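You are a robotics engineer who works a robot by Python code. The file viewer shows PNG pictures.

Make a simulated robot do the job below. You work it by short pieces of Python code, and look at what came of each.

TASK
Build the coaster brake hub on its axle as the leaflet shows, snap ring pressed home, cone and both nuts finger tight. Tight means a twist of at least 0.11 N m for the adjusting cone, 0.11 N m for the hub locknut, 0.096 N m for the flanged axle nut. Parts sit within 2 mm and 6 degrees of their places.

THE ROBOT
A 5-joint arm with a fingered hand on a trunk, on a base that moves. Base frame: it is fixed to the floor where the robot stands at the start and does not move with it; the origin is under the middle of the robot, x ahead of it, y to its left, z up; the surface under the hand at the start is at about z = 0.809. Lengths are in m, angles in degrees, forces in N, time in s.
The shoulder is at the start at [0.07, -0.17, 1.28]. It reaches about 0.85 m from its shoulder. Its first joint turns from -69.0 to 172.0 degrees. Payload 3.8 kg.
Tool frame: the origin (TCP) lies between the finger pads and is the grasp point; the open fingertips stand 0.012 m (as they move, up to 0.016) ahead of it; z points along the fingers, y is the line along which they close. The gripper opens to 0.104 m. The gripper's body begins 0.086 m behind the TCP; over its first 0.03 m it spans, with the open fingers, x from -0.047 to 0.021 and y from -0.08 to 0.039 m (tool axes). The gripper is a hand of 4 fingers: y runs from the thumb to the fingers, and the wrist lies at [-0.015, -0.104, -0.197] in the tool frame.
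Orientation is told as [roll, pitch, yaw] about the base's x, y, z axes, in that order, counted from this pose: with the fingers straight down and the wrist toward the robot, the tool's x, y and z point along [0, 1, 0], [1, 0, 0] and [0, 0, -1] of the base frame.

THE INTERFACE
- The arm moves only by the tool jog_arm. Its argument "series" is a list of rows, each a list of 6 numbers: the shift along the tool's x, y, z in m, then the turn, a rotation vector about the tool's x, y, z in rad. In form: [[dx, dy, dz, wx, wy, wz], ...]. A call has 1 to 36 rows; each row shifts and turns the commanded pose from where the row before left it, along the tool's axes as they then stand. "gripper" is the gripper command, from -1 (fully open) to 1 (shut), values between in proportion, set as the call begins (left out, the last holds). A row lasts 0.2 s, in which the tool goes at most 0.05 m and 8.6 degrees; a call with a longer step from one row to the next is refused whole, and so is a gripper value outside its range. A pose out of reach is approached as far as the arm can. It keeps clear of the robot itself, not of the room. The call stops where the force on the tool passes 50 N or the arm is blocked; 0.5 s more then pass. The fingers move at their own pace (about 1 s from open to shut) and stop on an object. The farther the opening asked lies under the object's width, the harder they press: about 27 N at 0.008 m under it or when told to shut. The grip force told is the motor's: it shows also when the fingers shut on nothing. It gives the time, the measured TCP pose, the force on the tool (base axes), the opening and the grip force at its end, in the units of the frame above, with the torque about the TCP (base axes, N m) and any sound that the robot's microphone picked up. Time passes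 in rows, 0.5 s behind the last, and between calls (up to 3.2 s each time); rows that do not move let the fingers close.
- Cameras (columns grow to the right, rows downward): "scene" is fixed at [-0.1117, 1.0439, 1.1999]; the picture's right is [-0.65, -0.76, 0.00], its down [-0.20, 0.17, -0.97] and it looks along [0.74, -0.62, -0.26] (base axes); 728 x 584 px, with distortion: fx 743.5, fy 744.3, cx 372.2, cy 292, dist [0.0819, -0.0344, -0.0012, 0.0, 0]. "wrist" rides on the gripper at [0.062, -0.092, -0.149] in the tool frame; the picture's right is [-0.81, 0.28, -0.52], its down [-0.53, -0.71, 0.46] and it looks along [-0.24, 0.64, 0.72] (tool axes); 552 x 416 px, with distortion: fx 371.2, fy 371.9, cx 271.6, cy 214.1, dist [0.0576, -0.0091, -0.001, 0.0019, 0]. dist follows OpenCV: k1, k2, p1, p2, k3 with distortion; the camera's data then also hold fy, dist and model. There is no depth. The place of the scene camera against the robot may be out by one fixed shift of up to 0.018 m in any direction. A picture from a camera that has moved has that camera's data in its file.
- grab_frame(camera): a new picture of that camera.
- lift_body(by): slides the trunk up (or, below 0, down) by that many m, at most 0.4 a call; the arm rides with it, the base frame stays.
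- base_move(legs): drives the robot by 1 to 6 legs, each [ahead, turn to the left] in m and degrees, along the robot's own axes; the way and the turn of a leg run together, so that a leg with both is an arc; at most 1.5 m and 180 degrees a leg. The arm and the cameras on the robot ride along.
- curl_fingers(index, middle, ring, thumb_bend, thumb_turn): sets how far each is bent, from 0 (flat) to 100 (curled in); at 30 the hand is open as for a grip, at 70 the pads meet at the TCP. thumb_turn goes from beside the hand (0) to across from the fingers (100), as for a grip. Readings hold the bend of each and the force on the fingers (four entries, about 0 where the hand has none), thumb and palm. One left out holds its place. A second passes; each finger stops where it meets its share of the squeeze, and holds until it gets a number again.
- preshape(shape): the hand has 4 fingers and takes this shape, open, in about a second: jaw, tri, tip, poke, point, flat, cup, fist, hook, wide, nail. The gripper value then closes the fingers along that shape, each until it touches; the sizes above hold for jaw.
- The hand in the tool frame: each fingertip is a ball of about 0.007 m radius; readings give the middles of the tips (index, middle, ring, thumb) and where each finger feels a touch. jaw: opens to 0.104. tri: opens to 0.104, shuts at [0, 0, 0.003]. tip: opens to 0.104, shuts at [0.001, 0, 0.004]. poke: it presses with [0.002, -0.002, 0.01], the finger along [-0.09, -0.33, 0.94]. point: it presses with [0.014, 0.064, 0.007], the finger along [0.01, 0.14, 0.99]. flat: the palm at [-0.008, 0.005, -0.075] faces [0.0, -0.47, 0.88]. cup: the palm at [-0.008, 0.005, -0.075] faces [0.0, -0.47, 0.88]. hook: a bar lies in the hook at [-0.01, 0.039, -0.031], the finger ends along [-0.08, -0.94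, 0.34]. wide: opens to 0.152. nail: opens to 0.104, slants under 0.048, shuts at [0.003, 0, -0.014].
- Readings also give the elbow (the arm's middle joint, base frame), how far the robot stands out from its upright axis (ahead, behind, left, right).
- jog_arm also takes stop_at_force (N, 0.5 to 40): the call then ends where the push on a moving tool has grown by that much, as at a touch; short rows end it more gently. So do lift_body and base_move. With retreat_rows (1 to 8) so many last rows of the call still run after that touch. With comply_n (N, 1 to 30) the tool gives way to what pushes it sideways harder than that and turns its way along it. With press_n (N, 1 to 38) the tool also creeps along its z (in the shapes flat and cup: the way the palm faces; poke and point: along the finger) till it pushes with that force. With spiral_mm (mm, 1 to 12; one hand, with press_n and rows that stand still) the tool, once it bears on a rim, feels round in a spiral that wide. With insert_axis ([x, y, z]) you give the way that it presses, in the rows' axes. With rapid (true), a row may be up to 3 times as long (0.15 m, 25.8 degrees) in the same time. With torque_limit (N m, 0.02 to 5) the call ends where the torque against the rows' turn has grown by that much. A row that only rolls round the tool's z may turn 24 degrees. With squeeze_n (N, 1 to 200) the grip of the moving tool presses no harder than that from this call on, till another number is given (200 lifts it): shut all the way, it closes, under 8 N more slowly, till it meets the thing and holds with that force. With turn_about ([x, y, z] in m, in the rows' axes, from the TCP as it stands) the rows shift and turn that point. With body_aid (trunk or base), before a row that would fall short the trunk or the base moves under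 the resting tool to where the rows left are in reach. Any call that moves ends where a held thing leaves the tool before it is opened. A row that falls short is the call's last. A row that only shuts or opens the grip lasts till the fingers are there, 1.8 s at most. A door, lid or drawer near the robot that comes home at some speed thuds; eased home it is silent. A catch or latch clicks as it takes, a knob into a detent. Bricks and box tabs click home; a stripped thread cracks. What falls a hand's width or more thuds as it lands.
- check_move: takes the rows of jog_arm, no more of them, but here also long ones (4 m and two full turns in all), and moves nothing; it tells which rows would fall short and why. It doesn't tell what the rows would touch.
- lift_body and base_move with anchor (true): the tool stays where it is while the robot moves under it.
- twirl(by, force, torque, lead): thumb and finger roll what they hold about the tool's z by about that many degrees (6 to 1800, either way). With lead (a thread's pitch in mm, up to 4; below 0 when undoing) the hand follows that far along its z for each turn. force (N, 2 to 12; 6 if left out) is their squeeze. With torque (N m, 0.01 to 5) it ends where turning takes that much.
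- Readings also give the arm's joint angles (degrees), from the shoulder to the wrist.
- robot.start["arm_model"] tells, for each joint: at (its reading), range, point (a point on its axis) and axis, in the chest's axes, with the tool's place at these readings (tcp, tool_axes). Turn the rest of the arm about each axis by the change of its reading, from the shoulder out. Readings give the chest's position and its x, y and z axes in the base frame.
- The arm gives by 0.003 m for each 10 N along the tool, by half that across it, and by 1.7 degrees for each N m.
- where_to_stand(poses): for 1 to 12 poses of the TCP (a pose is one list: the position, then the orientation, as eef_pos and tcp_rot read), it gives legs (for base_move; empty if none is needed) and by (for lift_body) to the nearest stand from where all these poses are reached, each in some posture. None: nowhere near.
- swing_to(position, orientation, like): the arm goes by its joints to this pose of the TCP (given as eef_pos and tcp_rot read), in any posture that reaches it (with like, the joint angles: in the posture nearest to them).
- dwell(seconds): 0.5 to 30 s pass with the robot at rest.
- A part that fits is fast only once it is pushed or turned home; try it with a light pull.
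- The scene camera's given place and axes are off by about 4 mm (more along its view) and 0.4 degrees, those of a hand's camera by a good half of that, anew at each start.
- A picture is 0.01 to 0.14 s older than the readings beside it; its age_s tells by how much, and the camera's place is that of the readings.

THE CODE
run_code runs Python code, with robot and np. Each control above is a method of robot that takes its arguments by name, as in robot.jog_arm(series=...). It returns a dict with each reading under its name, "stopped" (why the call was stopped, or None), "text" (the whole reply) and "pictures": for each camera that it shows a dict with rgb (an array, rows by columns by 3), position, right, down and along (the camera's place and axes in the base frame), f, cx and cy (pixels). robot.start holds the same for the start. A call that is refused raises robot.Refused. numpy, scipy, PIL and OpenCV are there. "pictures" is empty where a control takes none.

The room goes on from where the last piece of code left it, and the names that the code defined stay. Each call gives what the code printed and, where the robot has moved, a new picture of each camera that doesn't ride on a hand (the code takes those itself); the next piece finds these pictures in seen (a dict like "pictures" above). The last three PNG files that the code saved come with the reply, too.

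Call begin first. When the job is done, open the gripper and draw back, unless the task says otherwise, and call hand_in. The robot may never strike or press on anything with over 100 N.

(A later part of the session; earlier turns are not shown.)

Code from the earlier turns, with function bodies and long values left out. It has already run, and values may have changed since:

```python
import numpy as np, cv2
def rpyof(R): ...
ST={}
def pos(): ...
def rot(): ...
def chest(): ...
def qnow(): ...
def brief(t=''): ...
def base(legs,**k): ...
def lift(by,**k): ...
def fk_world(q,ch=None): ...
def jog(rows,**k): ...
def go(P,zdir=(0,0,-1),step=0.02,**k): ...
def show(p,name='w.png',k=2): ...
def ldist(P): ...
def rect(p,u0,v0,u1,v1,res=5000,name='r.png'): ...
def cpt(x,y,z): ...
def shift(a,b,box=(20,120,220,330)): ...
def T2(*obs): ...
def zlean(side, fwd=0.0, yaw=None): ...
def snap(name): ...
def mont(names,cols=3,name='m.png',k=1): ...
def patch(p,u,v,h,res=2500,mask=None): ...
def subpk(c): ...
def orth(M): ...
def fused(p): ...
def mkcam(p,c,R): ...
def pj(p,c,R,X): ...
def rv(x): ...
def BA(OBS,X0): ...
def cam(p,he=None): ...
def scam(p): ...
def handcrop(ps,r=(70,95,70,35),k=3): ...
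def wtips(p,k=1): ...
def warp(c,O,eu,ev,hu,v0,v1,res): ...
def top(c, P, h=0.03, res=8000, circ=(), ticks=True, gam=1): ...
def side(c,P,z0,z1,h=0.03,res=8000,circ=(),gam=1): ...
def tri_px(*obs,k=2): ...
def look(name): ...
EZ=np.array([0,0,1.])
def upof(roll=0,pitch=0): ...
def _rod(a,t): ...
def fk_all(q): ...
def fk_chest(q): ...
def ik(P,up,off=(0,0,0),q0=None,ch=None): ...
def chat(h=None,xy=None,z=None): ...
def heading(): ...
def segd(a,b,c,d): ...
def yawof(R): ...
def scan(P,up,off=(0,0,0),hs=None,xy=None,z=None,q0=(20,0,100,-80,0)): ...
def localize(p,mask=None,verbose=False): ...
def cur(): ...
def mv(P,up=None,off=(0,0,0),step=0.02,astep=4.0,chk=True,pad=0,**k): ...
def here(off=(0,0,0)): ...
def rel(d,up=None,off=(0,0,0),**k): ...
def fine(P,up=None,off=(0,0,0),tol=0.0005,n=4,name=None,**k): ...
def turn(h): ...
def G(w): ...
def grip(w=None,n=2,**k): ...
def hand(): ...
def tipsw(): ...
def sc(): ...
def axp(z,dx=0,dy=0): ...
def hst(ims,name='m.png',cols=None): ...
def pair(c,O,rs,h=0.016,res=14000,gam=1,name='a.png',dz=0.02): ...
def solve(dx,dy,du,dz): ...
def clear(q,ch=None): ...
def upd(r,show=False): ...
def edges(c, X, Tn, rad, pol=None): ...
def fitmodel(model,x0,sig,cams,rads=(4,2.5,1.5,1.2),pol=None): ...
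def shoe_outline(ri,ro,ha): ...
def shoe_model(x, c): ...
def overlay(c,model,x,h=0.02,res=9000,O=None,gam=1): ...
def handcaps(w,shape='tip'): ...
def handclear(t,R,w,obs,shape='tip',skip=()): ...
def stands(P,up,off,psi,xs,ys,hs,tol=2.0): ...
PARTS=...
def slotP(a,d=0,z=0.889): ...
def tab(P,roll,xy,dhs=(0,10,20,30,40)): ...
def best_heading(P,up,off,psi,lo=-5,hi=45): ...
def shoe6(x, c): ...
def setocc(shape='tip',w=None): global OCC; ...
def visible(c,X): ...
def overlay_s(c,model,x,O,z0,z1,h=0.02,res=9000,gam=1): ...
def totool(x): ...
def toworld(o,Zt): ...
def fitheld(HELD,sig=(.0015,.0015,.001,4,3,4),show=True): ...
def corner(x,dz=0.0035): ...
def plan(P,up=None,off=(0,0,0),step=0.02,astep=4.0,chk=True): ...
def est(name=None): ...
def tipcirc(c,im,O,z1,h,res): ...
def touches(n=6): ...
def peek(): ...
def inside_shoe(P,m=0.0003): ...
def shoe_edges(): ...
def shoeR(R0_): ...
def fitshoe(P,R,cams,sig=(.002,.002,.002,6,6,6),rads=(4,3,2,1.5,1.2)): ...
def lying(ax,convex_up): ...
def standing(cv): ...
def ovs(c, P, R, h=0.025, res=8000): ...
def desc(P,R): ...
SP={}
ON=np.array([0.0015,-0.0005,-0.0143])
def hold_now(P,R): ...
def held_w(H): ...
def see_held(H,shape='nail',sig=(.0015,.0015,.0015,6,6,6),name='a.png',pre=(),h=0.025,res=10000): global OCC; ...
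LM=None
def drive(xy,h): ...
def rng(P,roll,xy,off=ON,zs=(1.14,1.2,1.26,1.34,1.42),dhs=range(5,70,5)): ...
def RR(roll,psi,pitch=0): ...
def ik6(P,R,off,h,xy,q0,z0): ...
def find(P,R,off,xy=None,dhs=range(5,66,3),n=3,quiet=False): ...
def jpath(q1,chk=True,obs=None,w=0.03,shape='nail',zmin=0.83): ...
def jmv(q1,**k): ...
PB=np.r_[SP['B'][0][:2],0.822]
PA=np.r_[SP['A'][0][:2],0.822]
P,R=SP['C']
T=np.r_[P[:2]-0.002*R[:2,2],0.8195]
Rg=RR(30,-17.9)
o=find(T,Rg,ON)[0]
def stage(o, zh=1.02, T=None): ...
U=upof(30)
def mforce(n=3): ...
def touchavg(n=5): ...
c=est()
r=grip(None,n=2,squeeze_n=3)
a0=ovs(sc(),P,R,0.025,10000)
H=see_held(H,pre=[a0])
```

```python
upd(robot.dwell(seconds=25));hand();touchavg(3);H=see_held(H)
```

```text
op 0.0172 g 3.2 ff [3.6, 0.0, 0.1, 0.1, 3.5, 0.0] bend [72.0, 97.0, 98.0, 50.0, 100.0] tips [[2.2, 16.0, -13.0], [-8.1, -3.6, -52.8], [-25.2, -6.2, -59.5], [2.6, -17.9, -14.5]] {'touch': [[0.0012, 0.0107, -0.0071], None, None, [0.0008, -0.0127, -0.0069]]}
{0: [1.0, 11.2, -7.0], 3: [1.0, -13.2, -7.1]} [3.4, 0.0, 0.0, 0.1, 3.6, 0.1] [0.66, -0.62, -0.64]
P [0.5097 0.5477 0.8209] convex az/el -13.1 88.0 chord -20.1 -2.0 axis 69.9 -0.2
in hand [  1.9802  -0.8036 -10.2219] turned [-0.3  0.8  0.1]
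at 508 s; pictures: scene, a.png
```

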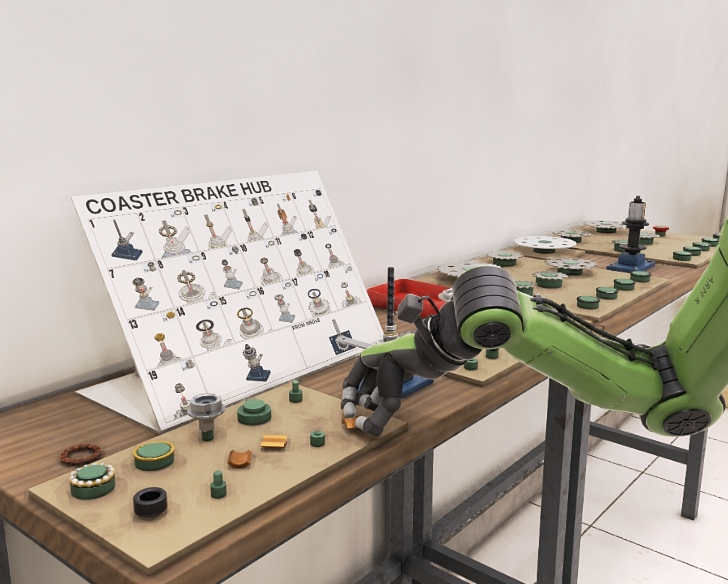

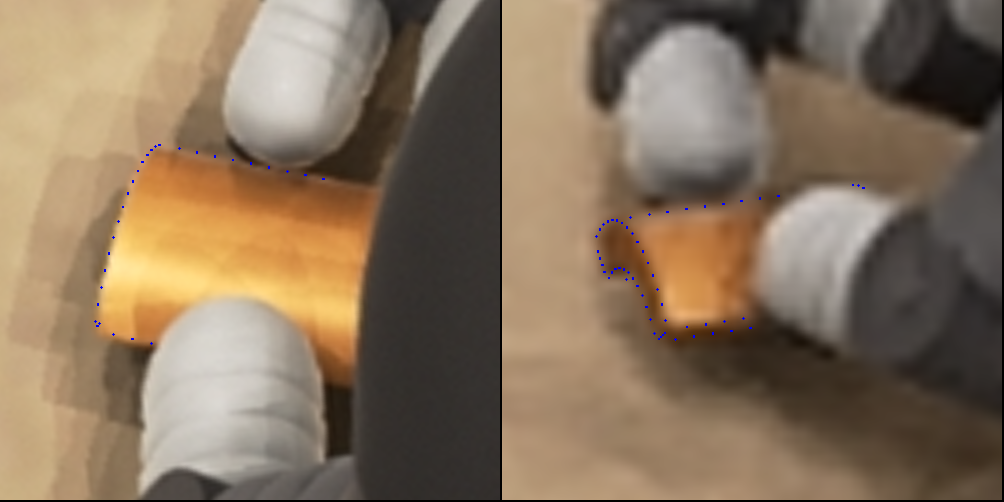

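```python
Q=np.array([0.545,0.56,0.819])
for ps in (15,25,35,45):print('put +30',ps);find(Q,RR(30,ps),ON,n=1)
for ro,ps in ((-35,45),(-35,55),(-35,65),(-40,70),(-10,20),(-10,30),(-10,70)):print('pick',ro,ps);find(Q,RR(ro,ps),ON,n=1)
for ro in(30,36):print('A',ro);find(PA,RR(ro,56),ON,n=1)
for ro in(-35,-40):print('B',ro);find(PB,RR(ro,137),ON,n=1);Rg=RR(ro,137);print(handclear(PB-Rg@ON,Rg,0.031,PARTS,'nail',skip='BC'))
for ro in(45,50,55):print('s40',ro);find(slotP(39.8,-0.007,0.884),RR(ro,-50.2),ON,n=1)
```

```text
put +30 15
    (0.9, 77, 1.443, array([-18.8,  37.4,  55.7,  -0.2,  96.6]), 0.65, (0.031, 'wrist-table'))
put +30 25
    (1.78, 83, 1.429, array([-26.3,  42.2,  53.4,  10.2, 100.3]), 1.56, (0.025, 'wrist-cone'))
put +30 35
    (2.7, 83, 1.377, array([-36.2,  51.3,  63.8,  12.9, 104.4]), 2.59, (0.013, 'fore-axle'))
put +30 45
    none
pick -35 45
    (1.39, 62, 1.12, array([  3.6,  41.9, 121.8, -98.3,  12.7]), -0.99, (0.044, 'wrist-table'))
pick -35 55
    (1.24, 56, 1.126, array([  7. ,  33. , 120.7, -90.1,  -3.7]), -0.85, (0.044, 'wrist-table'))
pick -35 65
    (0.73, 47, 1.164, array([  9.9,  18. , 113.6, -77.4, -25.5]), -0.42, (0.044, 'wrist-table'))
pick -40 70
    (0.75, 47, 1.157, array([  8.2,  18.4, 115.5, -74.2, -31.1]), -0.42, (0.039, 'wrist-table'))
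pick -10 20
    (1.0, 53, 1.148, array([ 14.7,  27. , 112.4, -99.9,  29.1]), -0.65, (0.056, 'wrist-table'))
pick -10 30
    (0.74, 47, 1.158, array([ 17.3,  18.7, 109.3, -93.2,  13.4]), -0.42, (0.056, 'wrist-table'))
pick -10 70
    (11.3, 77, 1.293, array([-50.8,  77.3,  95.8, -18.3,  76.6]), -11.25, (0.054, 'fore-axle'))
A 30
    (3.56, 94, 1.315, array([-42.3,  63.8,  64.8,  21.7, 110.7]), 3.55, (0.034, 'wrist-table'))
A 36
    (2.99, 94, 1.307, array([-40.2,  62.6,  60.2,  29.8, 113. ]), 2.96, (0.026, 'wrist-table'))
B -35
    (4.08, 90, 1.325, array([-44.8,  64.4,  69.3,  28.9,   8.5]), 4.07, (0.035, 'fore-axle'))
[(7.3, 'index0', 'A'), (7.5, 'index1', 'A'), (17.5, 'middle2', 'A')]
B -40
    (3.46, 90, 1.339, array([-41. ,  59.4,  66.6,  29.4,   0.9]), 3.42, (0.024, 'cam-table'))
[(7.3, 'index0', 'A'), (7.6, 'index1', 'A'), (18.0, 'thumb1', 'peg2')]
s40 45
    (1.74, 48, 1.135, array([ -3.1,  51.5, 127.2, -97. , 130.1]), -1.37, (0.058, 'wrist-axle'))
s40 50
    (2.63, 51, 1.141, array([-14.5,  62.1, 128.3, -91.7, 148.6]), -2.27, (0.063, 'wrist-axle'))
s40 55
    none
at 508 s; pictures: none, as the robot has not moved
```

```python
lib10=r'''
def turn_ok(h,dz=0.0,w=0.03,shape='nail',obs=None):
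    c,A=chest();q=qnow();h0=heading();worst=9
    for hh in np.linspace(h0,h,int(abs(h-h0)/1.5)+2):
        ch=chat(hh,None,c[2]+dz);p,R=fk_world(q,ch);worst=min(worst,clear(q,ch)[0],handclear(p,R,w,PARTS if obs is None else obs,shape)[0][0]*1e-3-0.02,p[2]-0.86)
    return worst>0.008
def jclear(qa,qb,ch,w,shape,obs=None):
    worst=9
    for s in np.linspace(0,1,int(np.abs(qb-qa).max()/3)+2):
        q=qa+(qb-qa)*s;p,R=fk_world(q,ch);worst=min(worst,clear(q,ch)[0],handclear(p,R,w,PARTS if obs is None else obs,shape)[0][0]*1e-3-0.02,p[2]-0.86)
    return worst>0.008
def transfer(o,above=0.05,w=0.03,shape='nail'):
    # rise by the trunk as far as needed, turn the base, set the joints, come down to `above` over the goal
    _,h,z,q=o[:4];cz=chest()[0][2];dh=abs(h-heading())>0.8;qa=qnow()
    for zc in np.r_[np.arange(max(cz,z+above),1.486,0.02),1.486]:
        if (not dh or turn_ok(h,zc-cz,w,shape)) and jclear(qa,q,chat(h if dh else None,None,zc),w,shape):break
    else: raise Exception('no clear height')
    if zc>cz+0.003:lift(zc-cz)
    if dh:turn(h)
    jmv(q,w=w,shape=shape,chk=False)
    d=z+above-chest()[0][2]
    if d<-0.003:lift(d)
    brief('transfer via %.3f'%zc)
def upto(z,off):
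    d=z-here(off)[2]
    if d>0:
        room=1.486-chest()[0][2]
        if min(d,room)>0.002:lift(min(d,room))
        if d>room+0.002: rel([0,0,d-room],None,off)
def trunk_for(z):
    # change the trunk height with the hand going up first
    d=z-chest()[0][2]
    if d>0: lift(d);rel([0,0,-d])
    else: rel([0,0,-d]);lift(d)
def setyaw(P,up,off,psi,n=2):
    # trade trunk against arm till the yaw fits; the hand must have room above
    for i in range(n):
        est();e=(psi-yawof(cur()[1])+180)%360-180
        if abs(e)<0.7:break
        q,_,R1=ik(here(off),up,off);q2,_,R2=ik(here(off)+[0,0,0.01],up,off,q);s=((yawof(R2)-yawof(R1)+180)%360-180)/0.01
        d=float(np.clip(e/s,-0.03,0.03))
        if d>0: rel([0,0,d],up,off);lift(-d)
        else: lift(-d);rel([0,0,d],up,off)
    print('yaw',round(yawof(rot()),1))
'''
open('lib10.py','w').write(lib10);exec(lib10)
del PARTS['C']
Q=np.array([0.535,0.552,0.8148]);o=find(Q,RR(30,12),H[0])[0]
Rg=RR(30,12);print(handclear(Q-Rg@H[0],Rg,0.03,PARTS,'nail'))
upto(0.88,ON);transfer(o,0.04,0.02);hand();H=see_held(H)
```

```text
(0.64, 73, 1.453, array([-15.5,  33.9,  55.9,  -2.5,  91.9]), 0.37, (0.03, 'wrist-table'))
    (1.08, 70, 1.329, array([-31.6,  50.7,  91.2, -23.9, 109.6]), 1.07, (0.03, 'wrist-table'))
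    (7.71, 67, 1.251, array([-39.4,  67.6, 105.8, -32.4, 125.8]), -7.57, (0.03, 'wrist-table'))
[(29.6, 'palm', 'plate'), (30.2, 'palm', 'block'), (31.5, 'ring2', 'plate')]
Traceback (most recent call last):
  File "code75", line 51, in <module>
    upto(0.88,ON);transfer(o,0.04,0.02);hand();H=see_held(H)
                  ~~~~~~~~^^^^^^^^^^^^^
Exception: no clear height
at 509 s; pictures: scene
```

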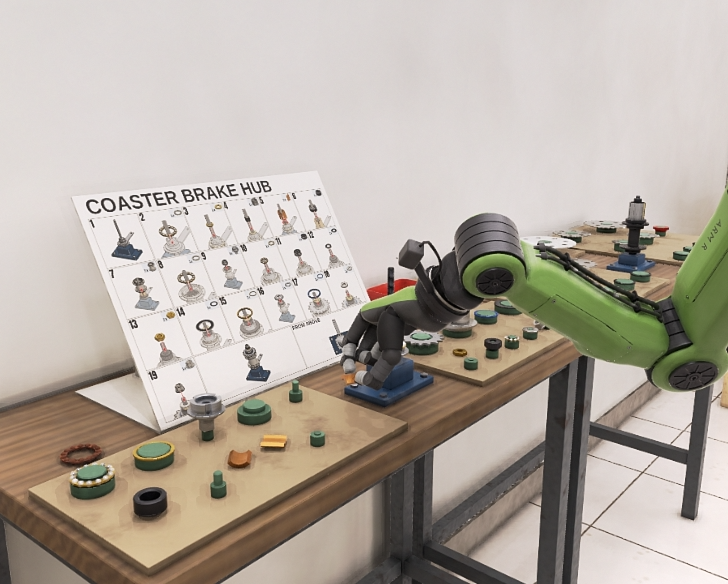

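```python
def goto(P,R,off,above=0.05,w=0.03,shape='nail',o=None):
    o=find(P,R,off,n=1)[0] if o is None else o
    _,h,z,q=o[:4];extra=max(0,z+above+0.03-1.486)
    if extra>0:
        extra=max(extra,above+0.02);q2,e,_=ik(np.array(P)+[0,0,extra],R.T@EZ,off,q,chat(h,None,z));assert e<2e-3
        transfer((0,h,z,q2),0.0,w,shape);mv(np.array(P)+[0,0,above],R.T@EZ,off)
    else: transfer(o,above,w,shape)
    return o
goto(Q,Rg,H[0],0.04,0.02,o=o);hand();brief();H=see_held(H)
```

```text
transfer via 1.473 t 521.9 p [0.5328, 0.5544, 0.8649] rpy [30.0, 0.0, 15.3] F [-0.4, 0.0, 0.1] T [0.0, 0.0, -0.02] op 0.0172 g 3.0 q [-26.5, 42.3, 74.5, -10.6, 100.4] base [-0.0392, 0.3745, 73.2] cz 1.4537
op 0.0172 g 3.3 ff [3.2, 0.0, 0.1, 0.0, 3.2, 0.0] bend [72.0, 97.0, 98.0, 50.0, 100.0] tips [[2.2, 16.0, -13.0], [-8.1, -3.6, -52.8], [-25.2, -6.2, -59.5], [2.6, -17.9, -14.5]] {'touch': [[0.0004, 0.0114, -0.0071], None, None, [0.0005, -0.0115, -0.0069]]}
 t 522.6 p [0.5373, 0.5566, 0.8464] rpy [30.2, 0.0, 13.8] F [0.1, 0.1, -1.1] T [0.02, 0.02, 0.0] op 0.0172 g 3.3 q [-22.8, 39.3, 68.7, -8.5, 97.7] base [-0.0392, 0.3745, 73.2] cz 1.4537
P [0.5369 0.5521 0.8556] convex az/el -25.6 85.8 chord 11.6 -3.3 axis 101.5 2.5
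in hand [  2.057  -0.794 -10.108] turned [ 1.2  2.2 -0.2]
at 523 s; pictures: scene, a.png
```

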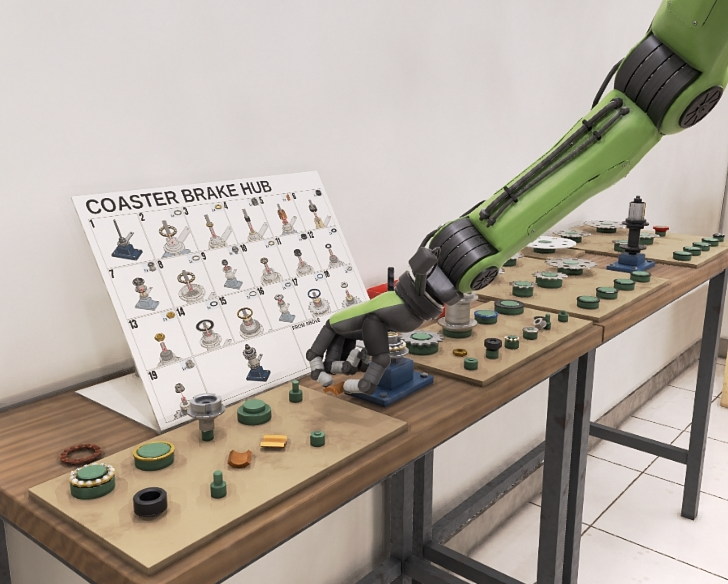

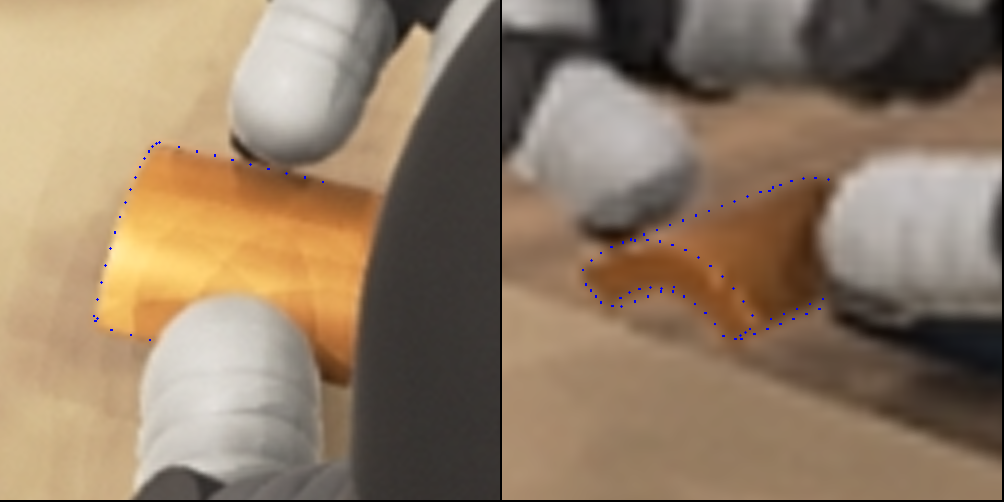

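```python
U=upof(30)
mv(Q+[0,0,0.004],U,H[0],step=0.008,stop_at_force=2.5);c=est();r=mv(Q+[0,0,0.0003],U,H[0],step=0.002,stop_at_force=2);c=est();print(here(H[0]));hand()
SP['C']=held_w(H);grip(0.031,squeeze_n=8);rel([0,0,0.04],U,ON,step=0.01);c=est();s_=sc()
P,R=SP['C'];P[2]=0.8145;R=lying(np.degrees(np.arctan2(R[1,2],R[0,2])),True);setocc('nail');SP['C']=fitshoe(P,R,[c,s_],(.002,.002,.0003,.5,.5,5));print(desc(*SP['C']));hst([ovs(c,*SP['C']),ovs(s_,*SP['C'])],'a.png');OCC=None
P,R=SP['C'];ps=np.degrees(np.arctan2(R[1,1],R[0,1]));ps=(ps+90)%180-90;print(ps)
for ro in (-10,-14,-18):
    find(np.r_[P[:2],0.8185],RR(ro,ps),ON,n=1);Rg=RR(ro,ps);print(handclear(np.r_[P[:2],0.8185]-Rg@ON,Rg,0.031,PARTS,'nail'))
    for p2 in (55,62):find(np.r_[P[:2],0.8185],RR(ro,p2),ON,n=1)
```

```text
[0.5354 0.551  0.8162]
op 0.0172 g 3.1 ff [3.2, 0.0, 0.0, 0.0, 3.2, 0.1] bend [72.0, 97.0, 98.0, 50.0, 100.0] tips [[2.2, 16.0, -13.0], [-8.1, -3.6, -52.8], [-25.2, -6.2, -59.5], [2.6, -17.9, -14.5]] {'touch': [[0.0009, 0.0118, -0.0065], None, None, [0.0007, -0.0126, -0.0069]]}
P [0.5354 0.552  0.8148] convex az/el 118.2 90.0 chord 11.2 0.0 axis 101.2 -0.0
11.182255820680695
    (1.6, 58, 1.174, array([   7.1,   33.1,  113.7, -101.5,   45. ]), -1.16, (0.055, 'wrist-table'))
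[(29.8, 'index2', 'peg2'), (30.8, 'index1', 'peg2'), (31.7, 'thumb0', 'pegw')]
    (3.98, 82, 1.344, array([-45.6,  61.8,  92.5, -29.3,  76.1]), -3.94, (0.055, 'wrist-table'))
    (6.71, 79, 1.316, array([-48.8,  69.6,  96.5, -25.7,  76.5]), -6.7, (0.055, 'wrist-table'))
    (2.12, 61, 1.176, array([   5.1,   36.4,  113.7, -103.8,   46.7]), -1.45, (0.055, 'wrist-table'))
[(28.4, 'index2', 'peg2'), (29.4, 'index1', 'peg2'), (31.7, 'thumb0', 'pegw')]
    (1.22, 28, 1.168, array([ 23.4,  -6. ,  99.6, -84.3, -31.2]), 0.11, (0.055, 'wrist-table'))
    (9.39, 82, 1.368, array([-40.1,  55.1,  87.4, -25.6,  60.1]), -9.3, (0.055, 'wrist-table'))
    (2.7, 64, 1.181, array([   2.6,   39.4,  113.1, -105.5,   48.6]), -1.88, (0.054, 'wrist-table'))
[(27.0, 'index2', 'peg2'), (28.0, 'index1', 'peg2'), (30.3, 'thumb2', 'pegw')]
    (0.31, 34, 1.17, array([ 19.9,   0.9, 104.6, -84. , -27.1]), 0.01, (0.054, 'wrist-table'))
    (0.58, 79, 1.437, array([-23.1,  39.4,  71.2, -21.6,  35.6]), -0.35, (0.054, 'wrist-table'))
at 529 s; pictures: scene, a.png
```

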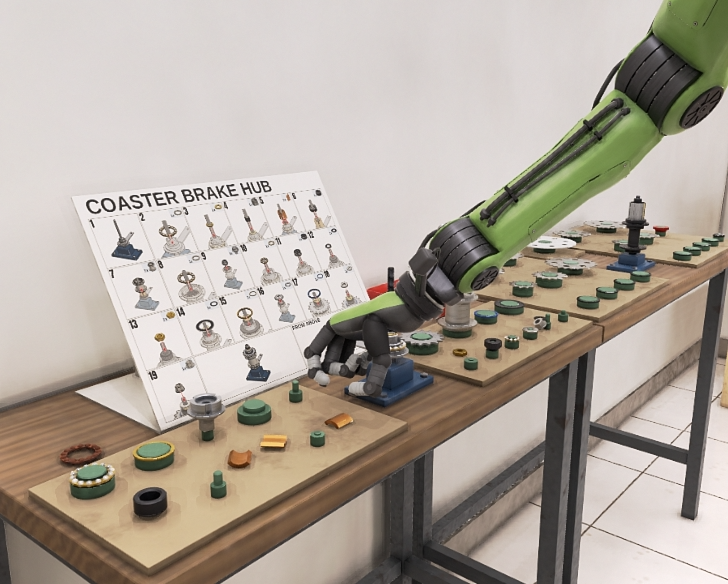

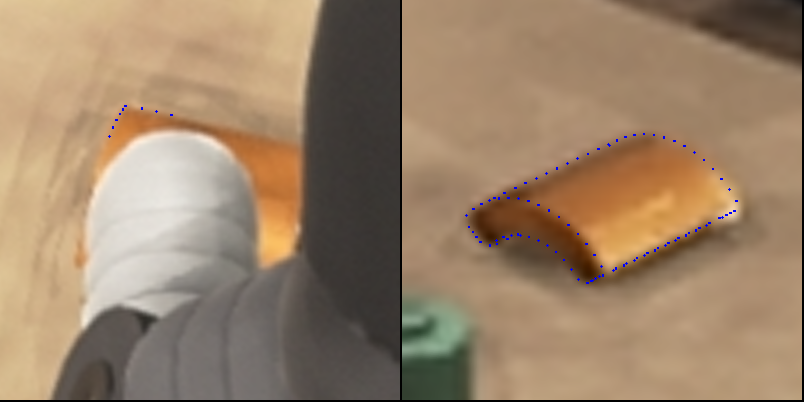

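```python
def depth(roll): return 0.00675*np.cos(np.radians(roll))+0.005*abs(np.sin(np.radians(roll)))
ON=np.array([0.0023,-0.0007,-0.0141])
def lying_approach(P,R,roll,psi,h0,d=0.0,w=0.031,skip=(),o=None):
    global LM
    Rg=RR(roll,psi);U=upof(roll);left=np.array([-np.sin(np.radians(psi)),np.cos(np.radians(psi)),0])
    # put the nail's middle (not the ball) at d along the shoe from its middle
    T=np.r_[P[:2],0.809+depth(roll)+h0]+left*(d-0.0068*np.sin(np.radians(roll)))
    hc=handclear(T-Rg@ON,Rg,w,PARTS,'nail',skip=skip);print('clear',hc);assert hc[0][0]>1
    grip(w,squeeze_n=20);goto(T,Rg,ON,0.045,w,o=o);LM=(shoeR(R),np.r_[P,0,0,0],'nail');c=est()
    lift(T[2]+0.016-here(ON)[2],stop_at_force=3);c=fine(T+[0,0,0.014],U,ON,tol=0.0006,n=2)
    return T,U
def lying_down(T,U):
    global LM,OCC
    d=T[2]+0.003-here(ON)[2];lift(d,stop_at_force=2.5);c=fine(T+[0,0,0.002],U,ON,tol=0.0005,n=2);mv(T,U,ON,step=0.002,stop_at_force=2,pad=1);c=fine(T,U,ON,tol=0.0005,n=2);print('lm',c.get('lm'));hand();LM=None;OCC=None;return c
P,R=SP['C'];upto(0.88,ON);T,U=lying_approach(P,R,-18,11.2,0.0009);c=lying_down(T,U);H=hold_now(P,R)
a0=[ovs(c,P,R,0.025,8000),ovs(sc(),P,R,0.025,8000)]
r=grip(None,n=2,squeeze_n=3);hand();touchavg(3)
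if not r['stopped']: lift(0.006);hand()
H=see_held(H,pre=a0,res=8000)
```

```text
clear [(25.8, 'index2', 'peg2'), (26.8, 'index1', 'peg2'), (29.3, 'thumb2', 'pegw')]
    (2.66, 64, 1.183, array([   2.5,   39.4,  112.6, -105. ,   48.6]), -1.89, (0.054, 'wrist-table'))
Traceback (most recent call last):
  File "code78", line 16, in <module>
    P,R=SP['C'];upto(0.88,ON);T,U=lying_approach(P,R,-18,11.2,0.0009);c=lying_down(T,U);H=hold_now(P,R)
                                  ~~~~~~~~~~~~~~^^^^^^^^^^^^^^^^^^^^^
  File "code78", line 10, in lying_approach
    grip(w,squeeze_n=20);goto(T,Rg,ON,0.045,w,o=o);LM=(shoeR(R),np.r_[P,0,0,0],'nail');c=est()
                         ~~~~^^^^^^^^^^^^^^^^^^^^^
  File "code76", line 8, in goto
    else: transfer(o,above,w,shape)
          ~~~~~~~~^^^^^^^^^^^^^^^^^
Exception: no clear height
at 530 s; pictures: scene
```

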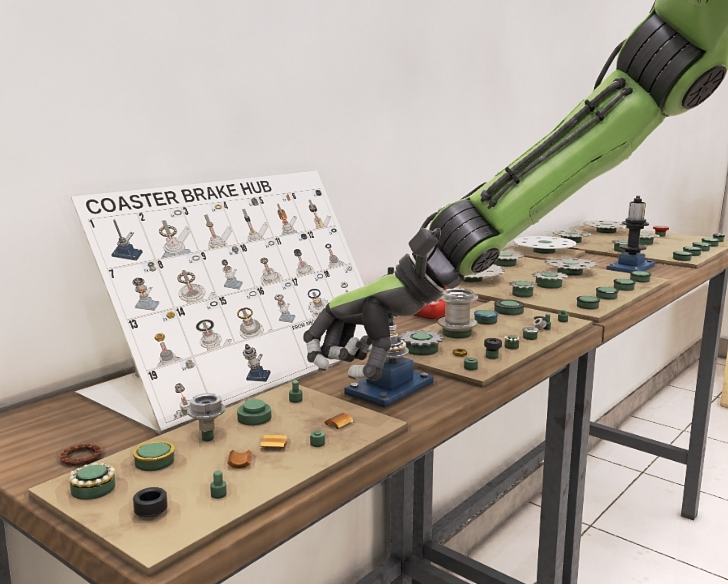

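```python
def turn_ok(h,dz=0.0,w=0.03,shape='nail',obs=None,q=None):
    c,A=chest();q=qnow() if q is None else q;h0=heading();worst=9
    for hh in np.linspace(h0,h,int(abs(h-h0)/1.5)+2):
        ch=chat(hh,None,c[2]+dz);p,R=fk_world(q,ch);worst=min(worst,clear(q,ch)[0],handclear(p,R,w,PARTS if obs is None else obs,shape)[0][0]*1e-3-0.015,p[2]-0.85)
        if p[1]>0.80 and p[0]<0.42 and p[2]<1.1: return False
    return worst>0.008
def jclear(qa,qb,ch,w,shape,obs=None):
    worst=9
    for s in np.linspace(0,1,int(np.abs(qb-qa).max()/3)+2):
        q=qa+(qb-qa)*s;p,R=fk_world(q,ch);worst=min(worst,clear(q,ch)[0],handclear(p,R,w,PARTS if obs is None else obs,shape)[0][0]*1e-3-0.01,p[2]-0.845)
        if p[1]>0.80 and p[0]<0.42 and p[2]<1.1: return False
    return worst>0.008
def transfer(o,above=0.05,w=0.03,shape='nail'):
    _,h,z,q=o[:4];cz=chest()[0][2];dh=abs(h-heading())>0.8;qa=qnow();mode=None
    for zc in np.r_[np.arange(max(cz,z+above),1.486,0.02),1.486]:
        if (not dh or turn_ok(h,zc-cz,w,shape)) and jclear(qa,q,chat(h if dh else None,None,zc),w,shape):mode=1;break
        if dh and jclear(qa,q,chat(None,None,zc),w,shape) and turn_ok(h,zc-cz,w,shape,q=q):mode=2;break
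    else: raise Exception('no clear height')
    if zc>cz+0.003:lift(zc-cz)
    if dh and mode==1:turn(h)
    jmv(q,w=w,shape=shape,chk=False)
    if dh and mode==2:turn(h)
    d=z+above-chest()[0][2]
    if d<-0.39:lift(-0.3);d+=0.3
    if d<-0.003:lift(d)
    brief('transfer %d via %.3f'%(mode,zc))
P,R=SP['C'];T,U=lying_approach(P,R,-18,11.2,0.0009);c=lying_down(T,U);H=hold_now(P,R);brief()
a0=[ovs(c,P,R,0.025,8000),ovs(sc(),P,R,0.025,8000)]
r=grip(None,n=2,squeeze_n=3);hand();touchavg(3)
if not r['stopped']: lift(0.006);hand()
H=see_held(H,pre=a0,res=8000)
```

```text
clear [(25.8, 'index2', 'peg2'), (26.8, 'index1', 'peg2'), (29.3, 'thumb2', 'pegw')]
    (2.66, 64, 1.183, array([   2.6,   39.4,  112.6, -105. ,   48.6]), -1.89, (0.054, 'wrist-table'))
transfer 2 via 1.474 t 540.1 p [0.5363, 0.5473, 0.851] rpy [-17.8, -0.3, 11.5] F [-0.9, -0.4, -0.8] T [0.01, -0.01, -0.04] op 0.0312 g 0.0 q [2.2, 39.5, 112.8, -104.5, 48.8] base [-0.0396, 0.3752, 64.0] cz 1.2294
fine err [-0.2  0.3 -0.4] rpy [-18.1   0.3  12.3] n 2 it 1
fine err [-0.4 -0.1  0.5] rpy [-17.8  -0.2  12.7] n 11 it 1
fine err [ 0.2 -0.5  0.2] rpy [-18.    0.2  12.8] n 11 it 0
lm None
op 0.0314 g 0.0 ff [1.2, 0.0, 0.0, 0.0, 0.0, 0.1] bend [70.0, 93.0, 95.0, 50.0, 100.0] tips [[1.9, 22.9, -13.4], [-7.9, -3.7, -47.2], [-25.4, -7.5, -55.2], [1.1, -23.5, -13.4]] {'touch': [[0.0063, 0.0189, -0.0069], None, None, None]}
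 t 546.0 p [0.5369, 0.5498, 0.8047] rpy [-18.0, 0.1, 12.8] F [-0.2, 0.2, 0.9] T [0.02, 0.0, 0.0] op 0.0314 g 0.0 q [1.9, 39.0, 112.2, -103.1, 47.7] base [-0.0397, 0.3752, 64.0] cz 1.1884
op 0.0189 g 2.7 ff [3.5, 0.0, 0.1, 0.0, 4.0, 0.0] bend [72.0, 96.0, 98.0, 50.0, 100.0] tips [[3.0, 15.8, -13.5], [-7.4, -3.8, -53.0], [-25.2, -6.1, -59.8], [1.2, -18.3, -15.4]] {'touch': [[0.0016, 0.0109, -0.0067], None, None, [0.0042, -0.0133, -0.0092]]}
{0: [1.3, 11.0, -7.2], 3: [4.2, -12.8, -8.5]} [4.0, 0.1, 0.1, 0.0, 3.9, 0.0] [0.35, -0.89, 3.14]
STOPPED: the held thing left the tool; the commanded pose is now the measured one
op 0.0089 g 3.0 ff [1.4, 0.1, 0.1, 0.0, 0.9, 0.0] bend [74.0, 93.0, 95.0, 50.0, 100.0] tips [[2.9, 11.2, -13.5], [-8.9, -3.3, -48.1], [-24.5, -6.3, -55.5], [2.4, -13.4, -14.9]] {'touch': [[0.0067, 0.0058, -0.0049], None, None, [0.0074, -0.0095, -0.0069]]}
P [0.5336 0.5524 0.8211] convex az/el 103.3 87.6 chord 4.3 0.4 axis 94.3 -2.4
in hand [  0.8411  -2.0237 -10.5586] turned [ 2.  -2.3  6.6]
at 550 s; pictures: scene, a.png
```

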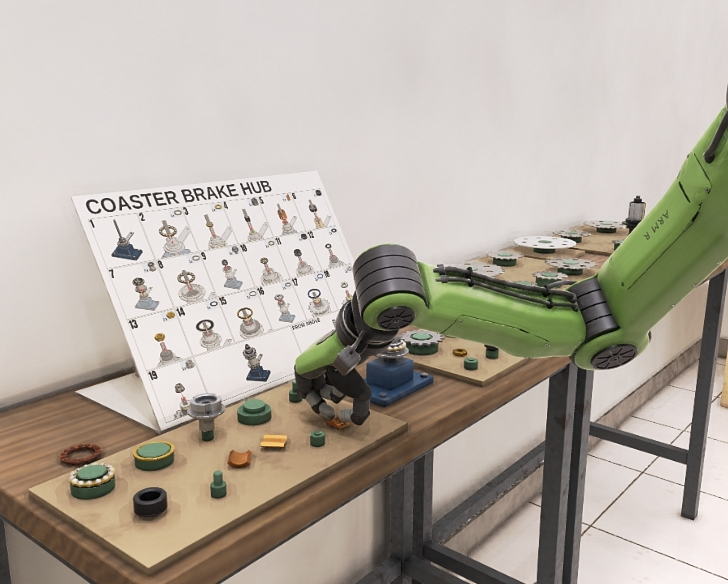

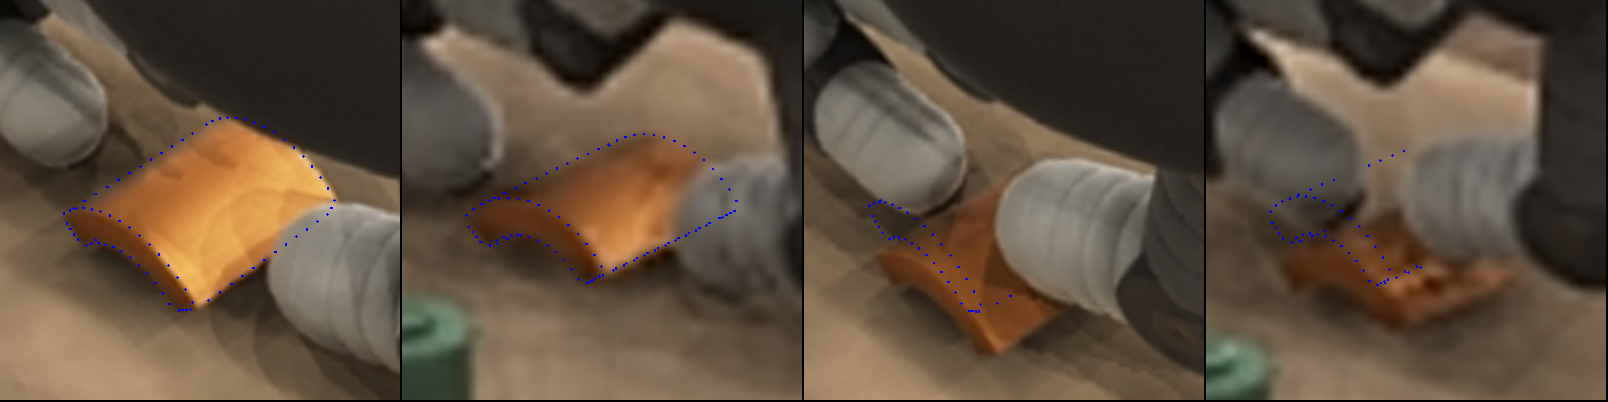

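```python
def depth(roll): return 0.00675*np.cos(np.radians(roll))+0.005*abs(np.sin(np.radians(roll)))+(0.001 if roll<0 else 0)
def refit_lying(n,convex_up,c=None):
    global OCC
    c=c or est();s_=sc();setocc('nail');P,R=SP[n];P=P.copy();P[2]=0.8147 if convex_up else 0.8141;R=lying(np.degrees(np.arctan2(R[1,2],R[0,2])),convex_up)
    SP[n]=fitshoe(P,R,[c,s_],(.003,.003,.0003,.5 if convex_up else 3,.5 if convex_up else 3,8),(6,4,3,2,1.5,1.2));print(desc(*SP[n]));ims=[ovs(c,*SP[n]),ovs(s_,*SP[n])];OCC=None
    PARTS[n]=(*SP[n][0][:2],0.017,0.82);return ims
grip(0.033,squeeze_n=8);lift(0.006);ims=refit_lying('C',True);hst(ims,'a.png');brief()
```

```text
P [0.5318 0.5529 0.8149] convex az/el 54.2 89.6 chord 7.7 -0.3 axis 97.7 -0.3
 t 551.6 p [0.5367, 0.5493, 0.8154] rpy [-18.0, 0.2, 12.7] F [0.0, -0.3, -0.9] T [-0.01, 0.0, 0.01] op 0.0326 g 0.1 q [2.0, 39.1, 112.3, -103.5, 47.6] base [-0.0397, 0.3752, 64.0] cz 1.1983
at 552 s; pictures: scene, a.png
```

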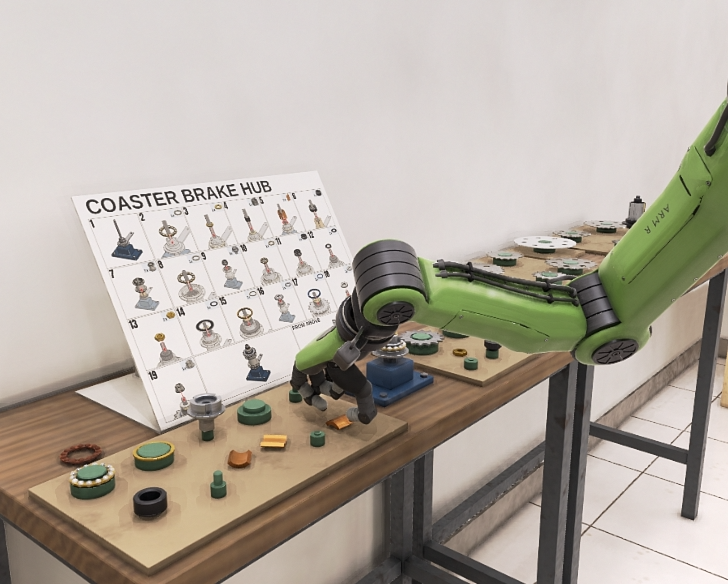

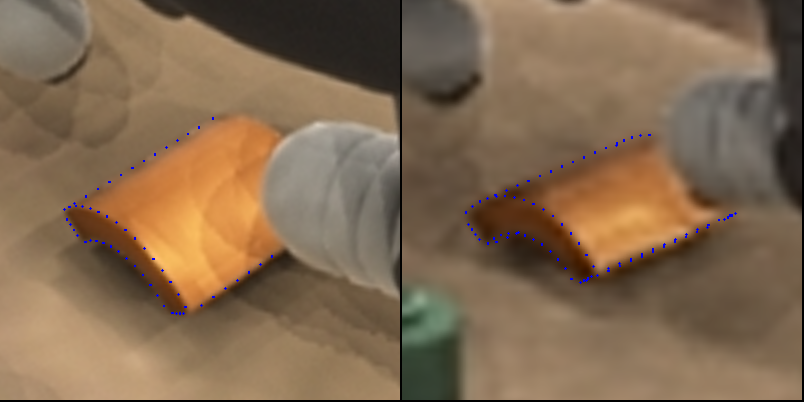

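```python
def ledgeT(P,roll,psi,h0,d=0.0):
    left=np.array([-np.sin(np.radians(psi)),np.cos(np.radians(psi)),0]);return np.r_[P[:2],0.809+depth(roll)+h0]+left*(d-0.0068*np.sin(np.radians(roll)))
P,R=SP['C'];U=upof(-18);T=ledgeT(P,-18,7.7,0.0012)
setyaw(None,U,ON,8.0);mv(T+[0,0,0.010],U,ON);c=lying_down(T,U);H=hold_now(P,R);brief();print(here(ON),T)
r=grip(None,n=2,squeeze_n=3);hand();touchavg(3)
if not r['stopped'] and ST['mean force'][2]<1.0: lift(0.006);hand()
H=see_held(H,res=8000)
```

```text
yaw 7.9
fine err [0.3 0.6 0.7] rpy [-17.9  -0.2   8.9] n 13 it 2
fine err [ 1.3 -0.4 -1.1] rpy [-18.1   0.2   9.4] n 14 it 2
lm None
op 0.0326 g 0.0 ff [0.0, 0.0, 0.0, 0.1, 0.1, 0.0] bend [70.0, 93.0, 95.0, 50.0, 100.0] tips [[2.0, 23.2, -13.8], [-8.8, -3.8, -47.1], [-24.5, -6.3, -55.5], [2.0, -22.7, -15.0]] {}
 t 559.6 p [0.532, 0.5502, 0.8074] rpy [-18.0, 0.2, 9.4] F [0.2, 0.9, -0.3] T [0.0, 0.0, 0.01] op 0.0326 g 0.0 q [5.1, 39.4, 114.8, -110.4, 48.2] base [-0.0397, 0.3752, 64.0] cz 1.1633
[0.5303 0.5554 0.8203] [0.5315 0.555  0.8192]
op 0.0161 g 2.9 ff [3.3, 0.0, 0.0, 0.0, 4.8, 0.1] bend [73.0, 96.0, 98.0, 50.0, 100.0] tips [[3.4, 14.5, -13.5], [-8.5, -3.0, -51.7], [-24.5, -6.1, -60.5], [2.4, -16.5, -14.7]] {'touch': [[0.0034, 0.0093, -0.0052], None, None, [0.007, -0.012, -0.0076]]}
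{0: [2.8, 10.4, -6.0], 3: [8.0, -11.6, -8.0]} [3.8, 0.1, 0.1, 0.1, 4.8, 0.0] [-0.09, -0.1, 2.95]
P [0.5298 0.5524 0.815 ] convex az/el 97.9 88.3 chord 6.6 0.0 axis 96.6 -1.7
in hand [ 1.0877 -1.3059 -7.7024] turned [ 0.1 -1.4  1.1]
at 562 s; pictures: scene, a.png
```

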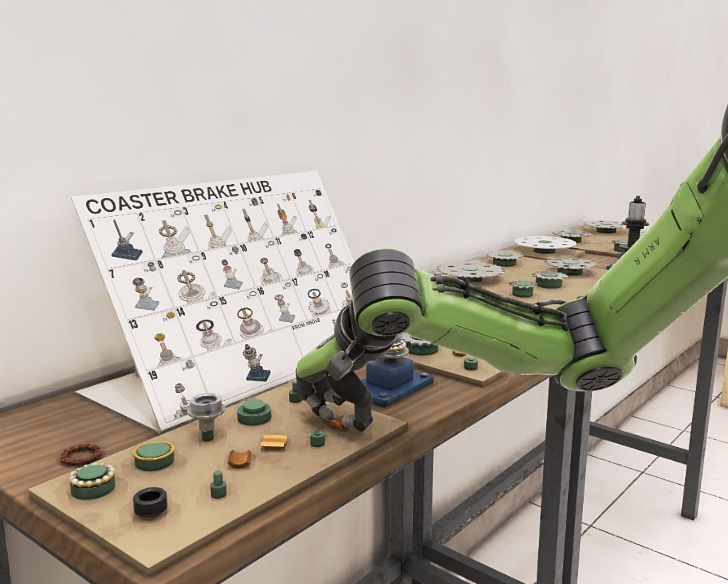

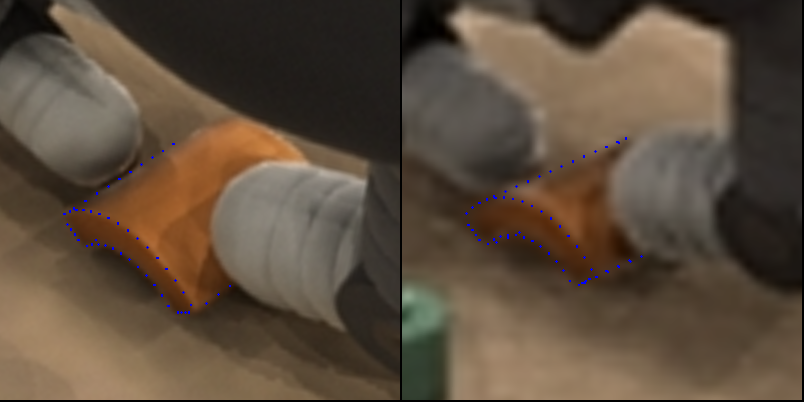

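```python
grip(0.031,squeeze_n=8);lift(0.004);ims=refit_lying('C',True)
P,R=SP['C'];U=upof(-18,-3.5);T=ledgeT(P,-18,7,0.0012)
mv(T+[0,0,0.003],U,ON,astep=1.5);c=fine(T+[0,0,0.003],U,ON,tol=0.0005,n=1)
for i in range(12):
    lift(-0.0006);c=est();print(round(here(ON)[2],4),ST['chest position'][2],ST['finger forces'][0],ST['finger forces'][4],ST.get('touch'))
    if ST['finger forces'][0]+ST['finger forces'][4]>2.2:break
brief()
```

```text
P [0.5297 0.5523 0.8149] convex az/el 29.1 89.7 chord 6.3 -0.3 axis 96.3 -0.1
fine err [0.5 0.8 0.6] rpy [-18.2  -3.5  17.1] n 13 it 1
0.8205 1.1663 0.0 0.0 None
0.8204 1.1663 0.0 0.0 None
0.8192 1.1663 0.0 0.1 None
0.8191 1.1663 0.0 0.0 None
0.8183 1.1651 0.1 0.6 [None, None, None, [0.0065, -0.0268, -0.008]]
0.8182 1.1653 0.0 1.0 [None, None, None, [0.0066, -0.0266, -0.0074]]
0.8174 1.1653 0.0 2.8 [None, None, None, [0.0073, -0.0263, -0.01]]
 t 571.6 p [0.5314, 0.5485, 0.8033] rpy [-18.0, -3.4, 17.1] F [0.8, 0.9, 2.6] T [0.0, 0.1, -0.04] op 0.0316 g 0.1 q [-0.6, 41.7, 118.5, -103.0, 47.5] base [-0.0396, 0.3752, 64.0] cz 1.1653
at 572 s; pictures: scene
```

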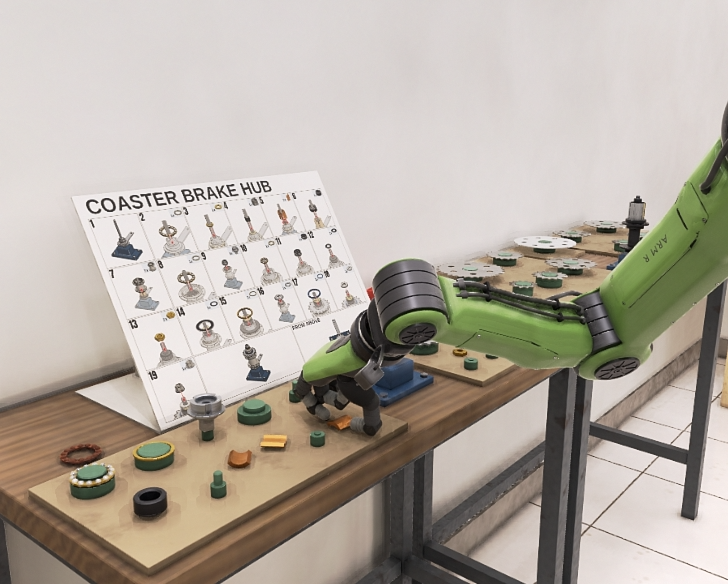

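```python
lift(0.02);T=ledgeT(P,-18,7,0);T[2]=0.8189
o=find(T,RR(-18,7,-3.5),ON)[0];goto(T,RR(-18,7,-3.5),ON,0.045,o=o)
def zfine(z,off,n=3,tol=0.0003):
    for i in range(n):
        c=est();d=z-here(off)[2]
        if abs(d)<tol:break
        lift(d,**({'stop_at_force':2.5} if d<-0.003 else {}))
    else:c=est()
    return c
def xyfine(T,U,off,dz,tol=0.0007,n=3):
    for i in range(n+1):
        c=est();e=T[:2]-here(off)[:2]
        if np.abs(e).max()<tol or i==n:break
        mv(here(off)+np.r_[e*(1 if i==0 else 0.6),0],U,off,pad=1)
    print('xy err',(e*1e3).round(1),'rpy',rpyof(c['R']).round(1),'n',c['n']);return c
lift(T[2]+0.012-here(ON)[2]);xyfine(T,U,ON,0);c=zfine(T[2],ON);print(here(ON),T);hand();H=hold_now(P,R)
r=grip(None,n=2,squeeze_n=3);hand();touchavg(3)
if not r['stopped'] and ST['mean force'][2]<1.2: lift(0.006);hand()
H=see_held(H,res=8000)
```

```text
(3.48, 67, 1.17, array([  -0.7,   43.5,  116.3, -109.5,   57.4]), -2.24, (0.051, 'wrist-table'))
    (4.46, 70, 1.219, array([  -7.6,   44.3,  111.4, -101.7,   64.5]), -4.1, (0.051, 'wrist-table'))
    (8.28, 73, 1.258, array([-12.6,  44.8, 106.7, -95.5,  70.2]), -8.16, (0.051, 'wrist-table'))
transfer 1 via 1.235 t 576.6 p [0.5321, 0.5518, 0.8526] rpy [-17.9, -3.3, 7.0] F [-0.8, -0.5, 0.2] T [0.0, 0.01, 0.01] op 0.032 g 0.1 q [-0.3, 43.3, 115.9, -109.4, 57.2] base [-0.041, 0.3744, 67.0] cz 1.215
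xy err [0.1 0.2] rpy [-18.   -3.4   7. ] n 16
[0.5294 0.5543 0.8192] [0.5295 0.5544 0.8189]
op 0.032 g 0.0 ff [0.0, 0.0, 0.0, 0.0, 0.0, 0.0] bend [70.0, 93.0, 95.0, 50.0, 100.0] tips [[2.4, 23.3, -13.5], [-9.0, -3.3, -47.1], [-25.1, -8.0, -56.8], [1.6, -24.6, -14.9]] {}
op 0.0174 g 2.9 ff [4.4, 0.1, 0.0, 0.1, 4.6, 0.1] bend [73.0, 96.0, 98.0, 50.0, 100.0] tips [[2.9, 14.9, -13.3], [-9.0, -4.2, -52.5], [-25.6, -5.1, -59.7], [1.7, -17.7, -15.2]] {'touch': [[0.0038, 0.0112, -0.0059], None, None, [0.0028, -0.0127, -0.0069]]}
{0: [4.1, 11.0, -6.1], 3: [2.2, -12.8, -6.8]} [4.5, 0.1, 0.0, 0.0, 4.6, 0.1] [0.08, -0.02, 1.55]
P [0.5304 0.5522 0.8148] convex az/el 33.1 89.3 chord 7.1 -0.6 axis 97.1 -0.3
in hand [ 1.5883 -0.2975 -8.4771] turned [ 0.2 -0.1 -0.9]
at 583 s; pictures: scene, a.png
```

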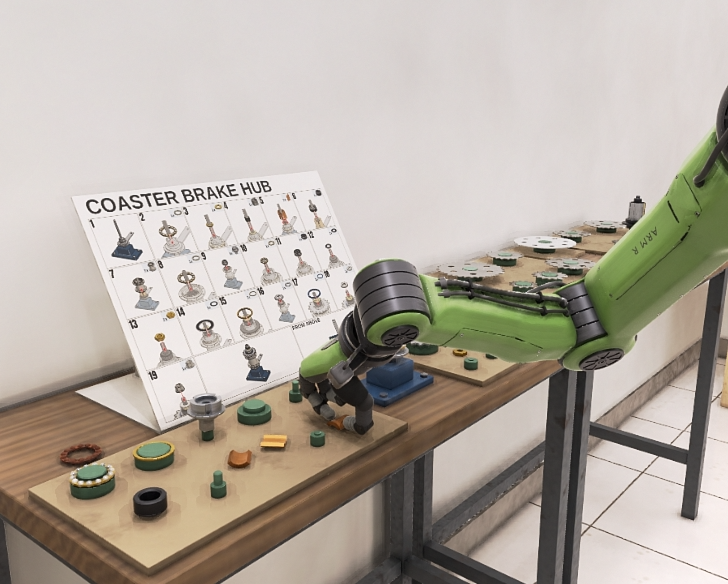

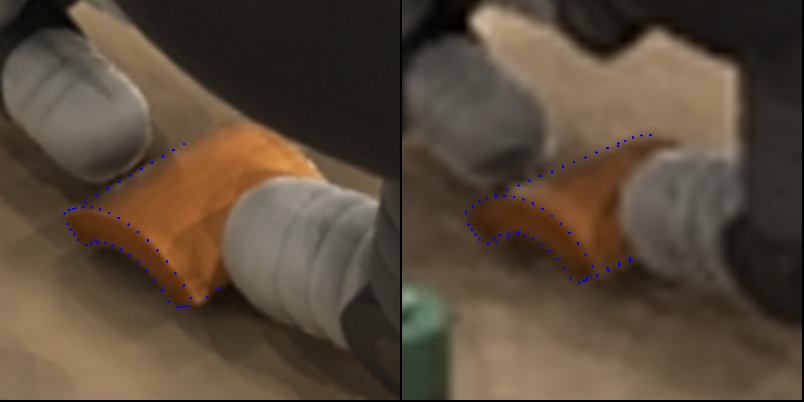

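```python
r=lift(0.005);hand();upd(robot.dwell(seconds=4));touchavg(3);H=see_held(H,name=None)
ok=ST['opening']>0.015 and ST['grip_force']>2
if ok:
    Q=np.array([0.545,0.555,0.8148]);del PARTS['C']
    for ps in (55,60,64):find(Q,RR(-18,ps,-3.5),H[0],n=2)
```

```text
STOPPED: the held thing left the tool; the commanded pose is now the measured one
op 0.0096 g 2.8 ff [0.8, 0.1, 0.0, 0.0, 1.1, 0.0] bend [75.0, 97.0, 99.0, 50.0, 100.0] tips [[4.1, 9.1, -14.6], [-9.9, -3.3, -53.4], [-24.8, -6.4, -61.3], [3.5, -15.0, -15.4]] {'touch': [[0.0064, 0.0049, -0.0081], None, None, [0.0083, -0.009, -0.0092]]}
{0: [7.8, 2.3, -7.9], 3: [8.2, -6.6, -8.8]} [1.7, 0.0, 0.1, 0.1, 1.5, 0.1] [0.55, 0.04, 3.38]
P [0.5297 0.5511 0.821 ] convex az/el -14.0 86.2 chord 12.5 -3.4 axis 102.4 1.7
in hand [-0.0784 -0.4555 -9.205 ] turned [ 1.1  2.1 -5.8]
at 589 s; pictures: scene
```

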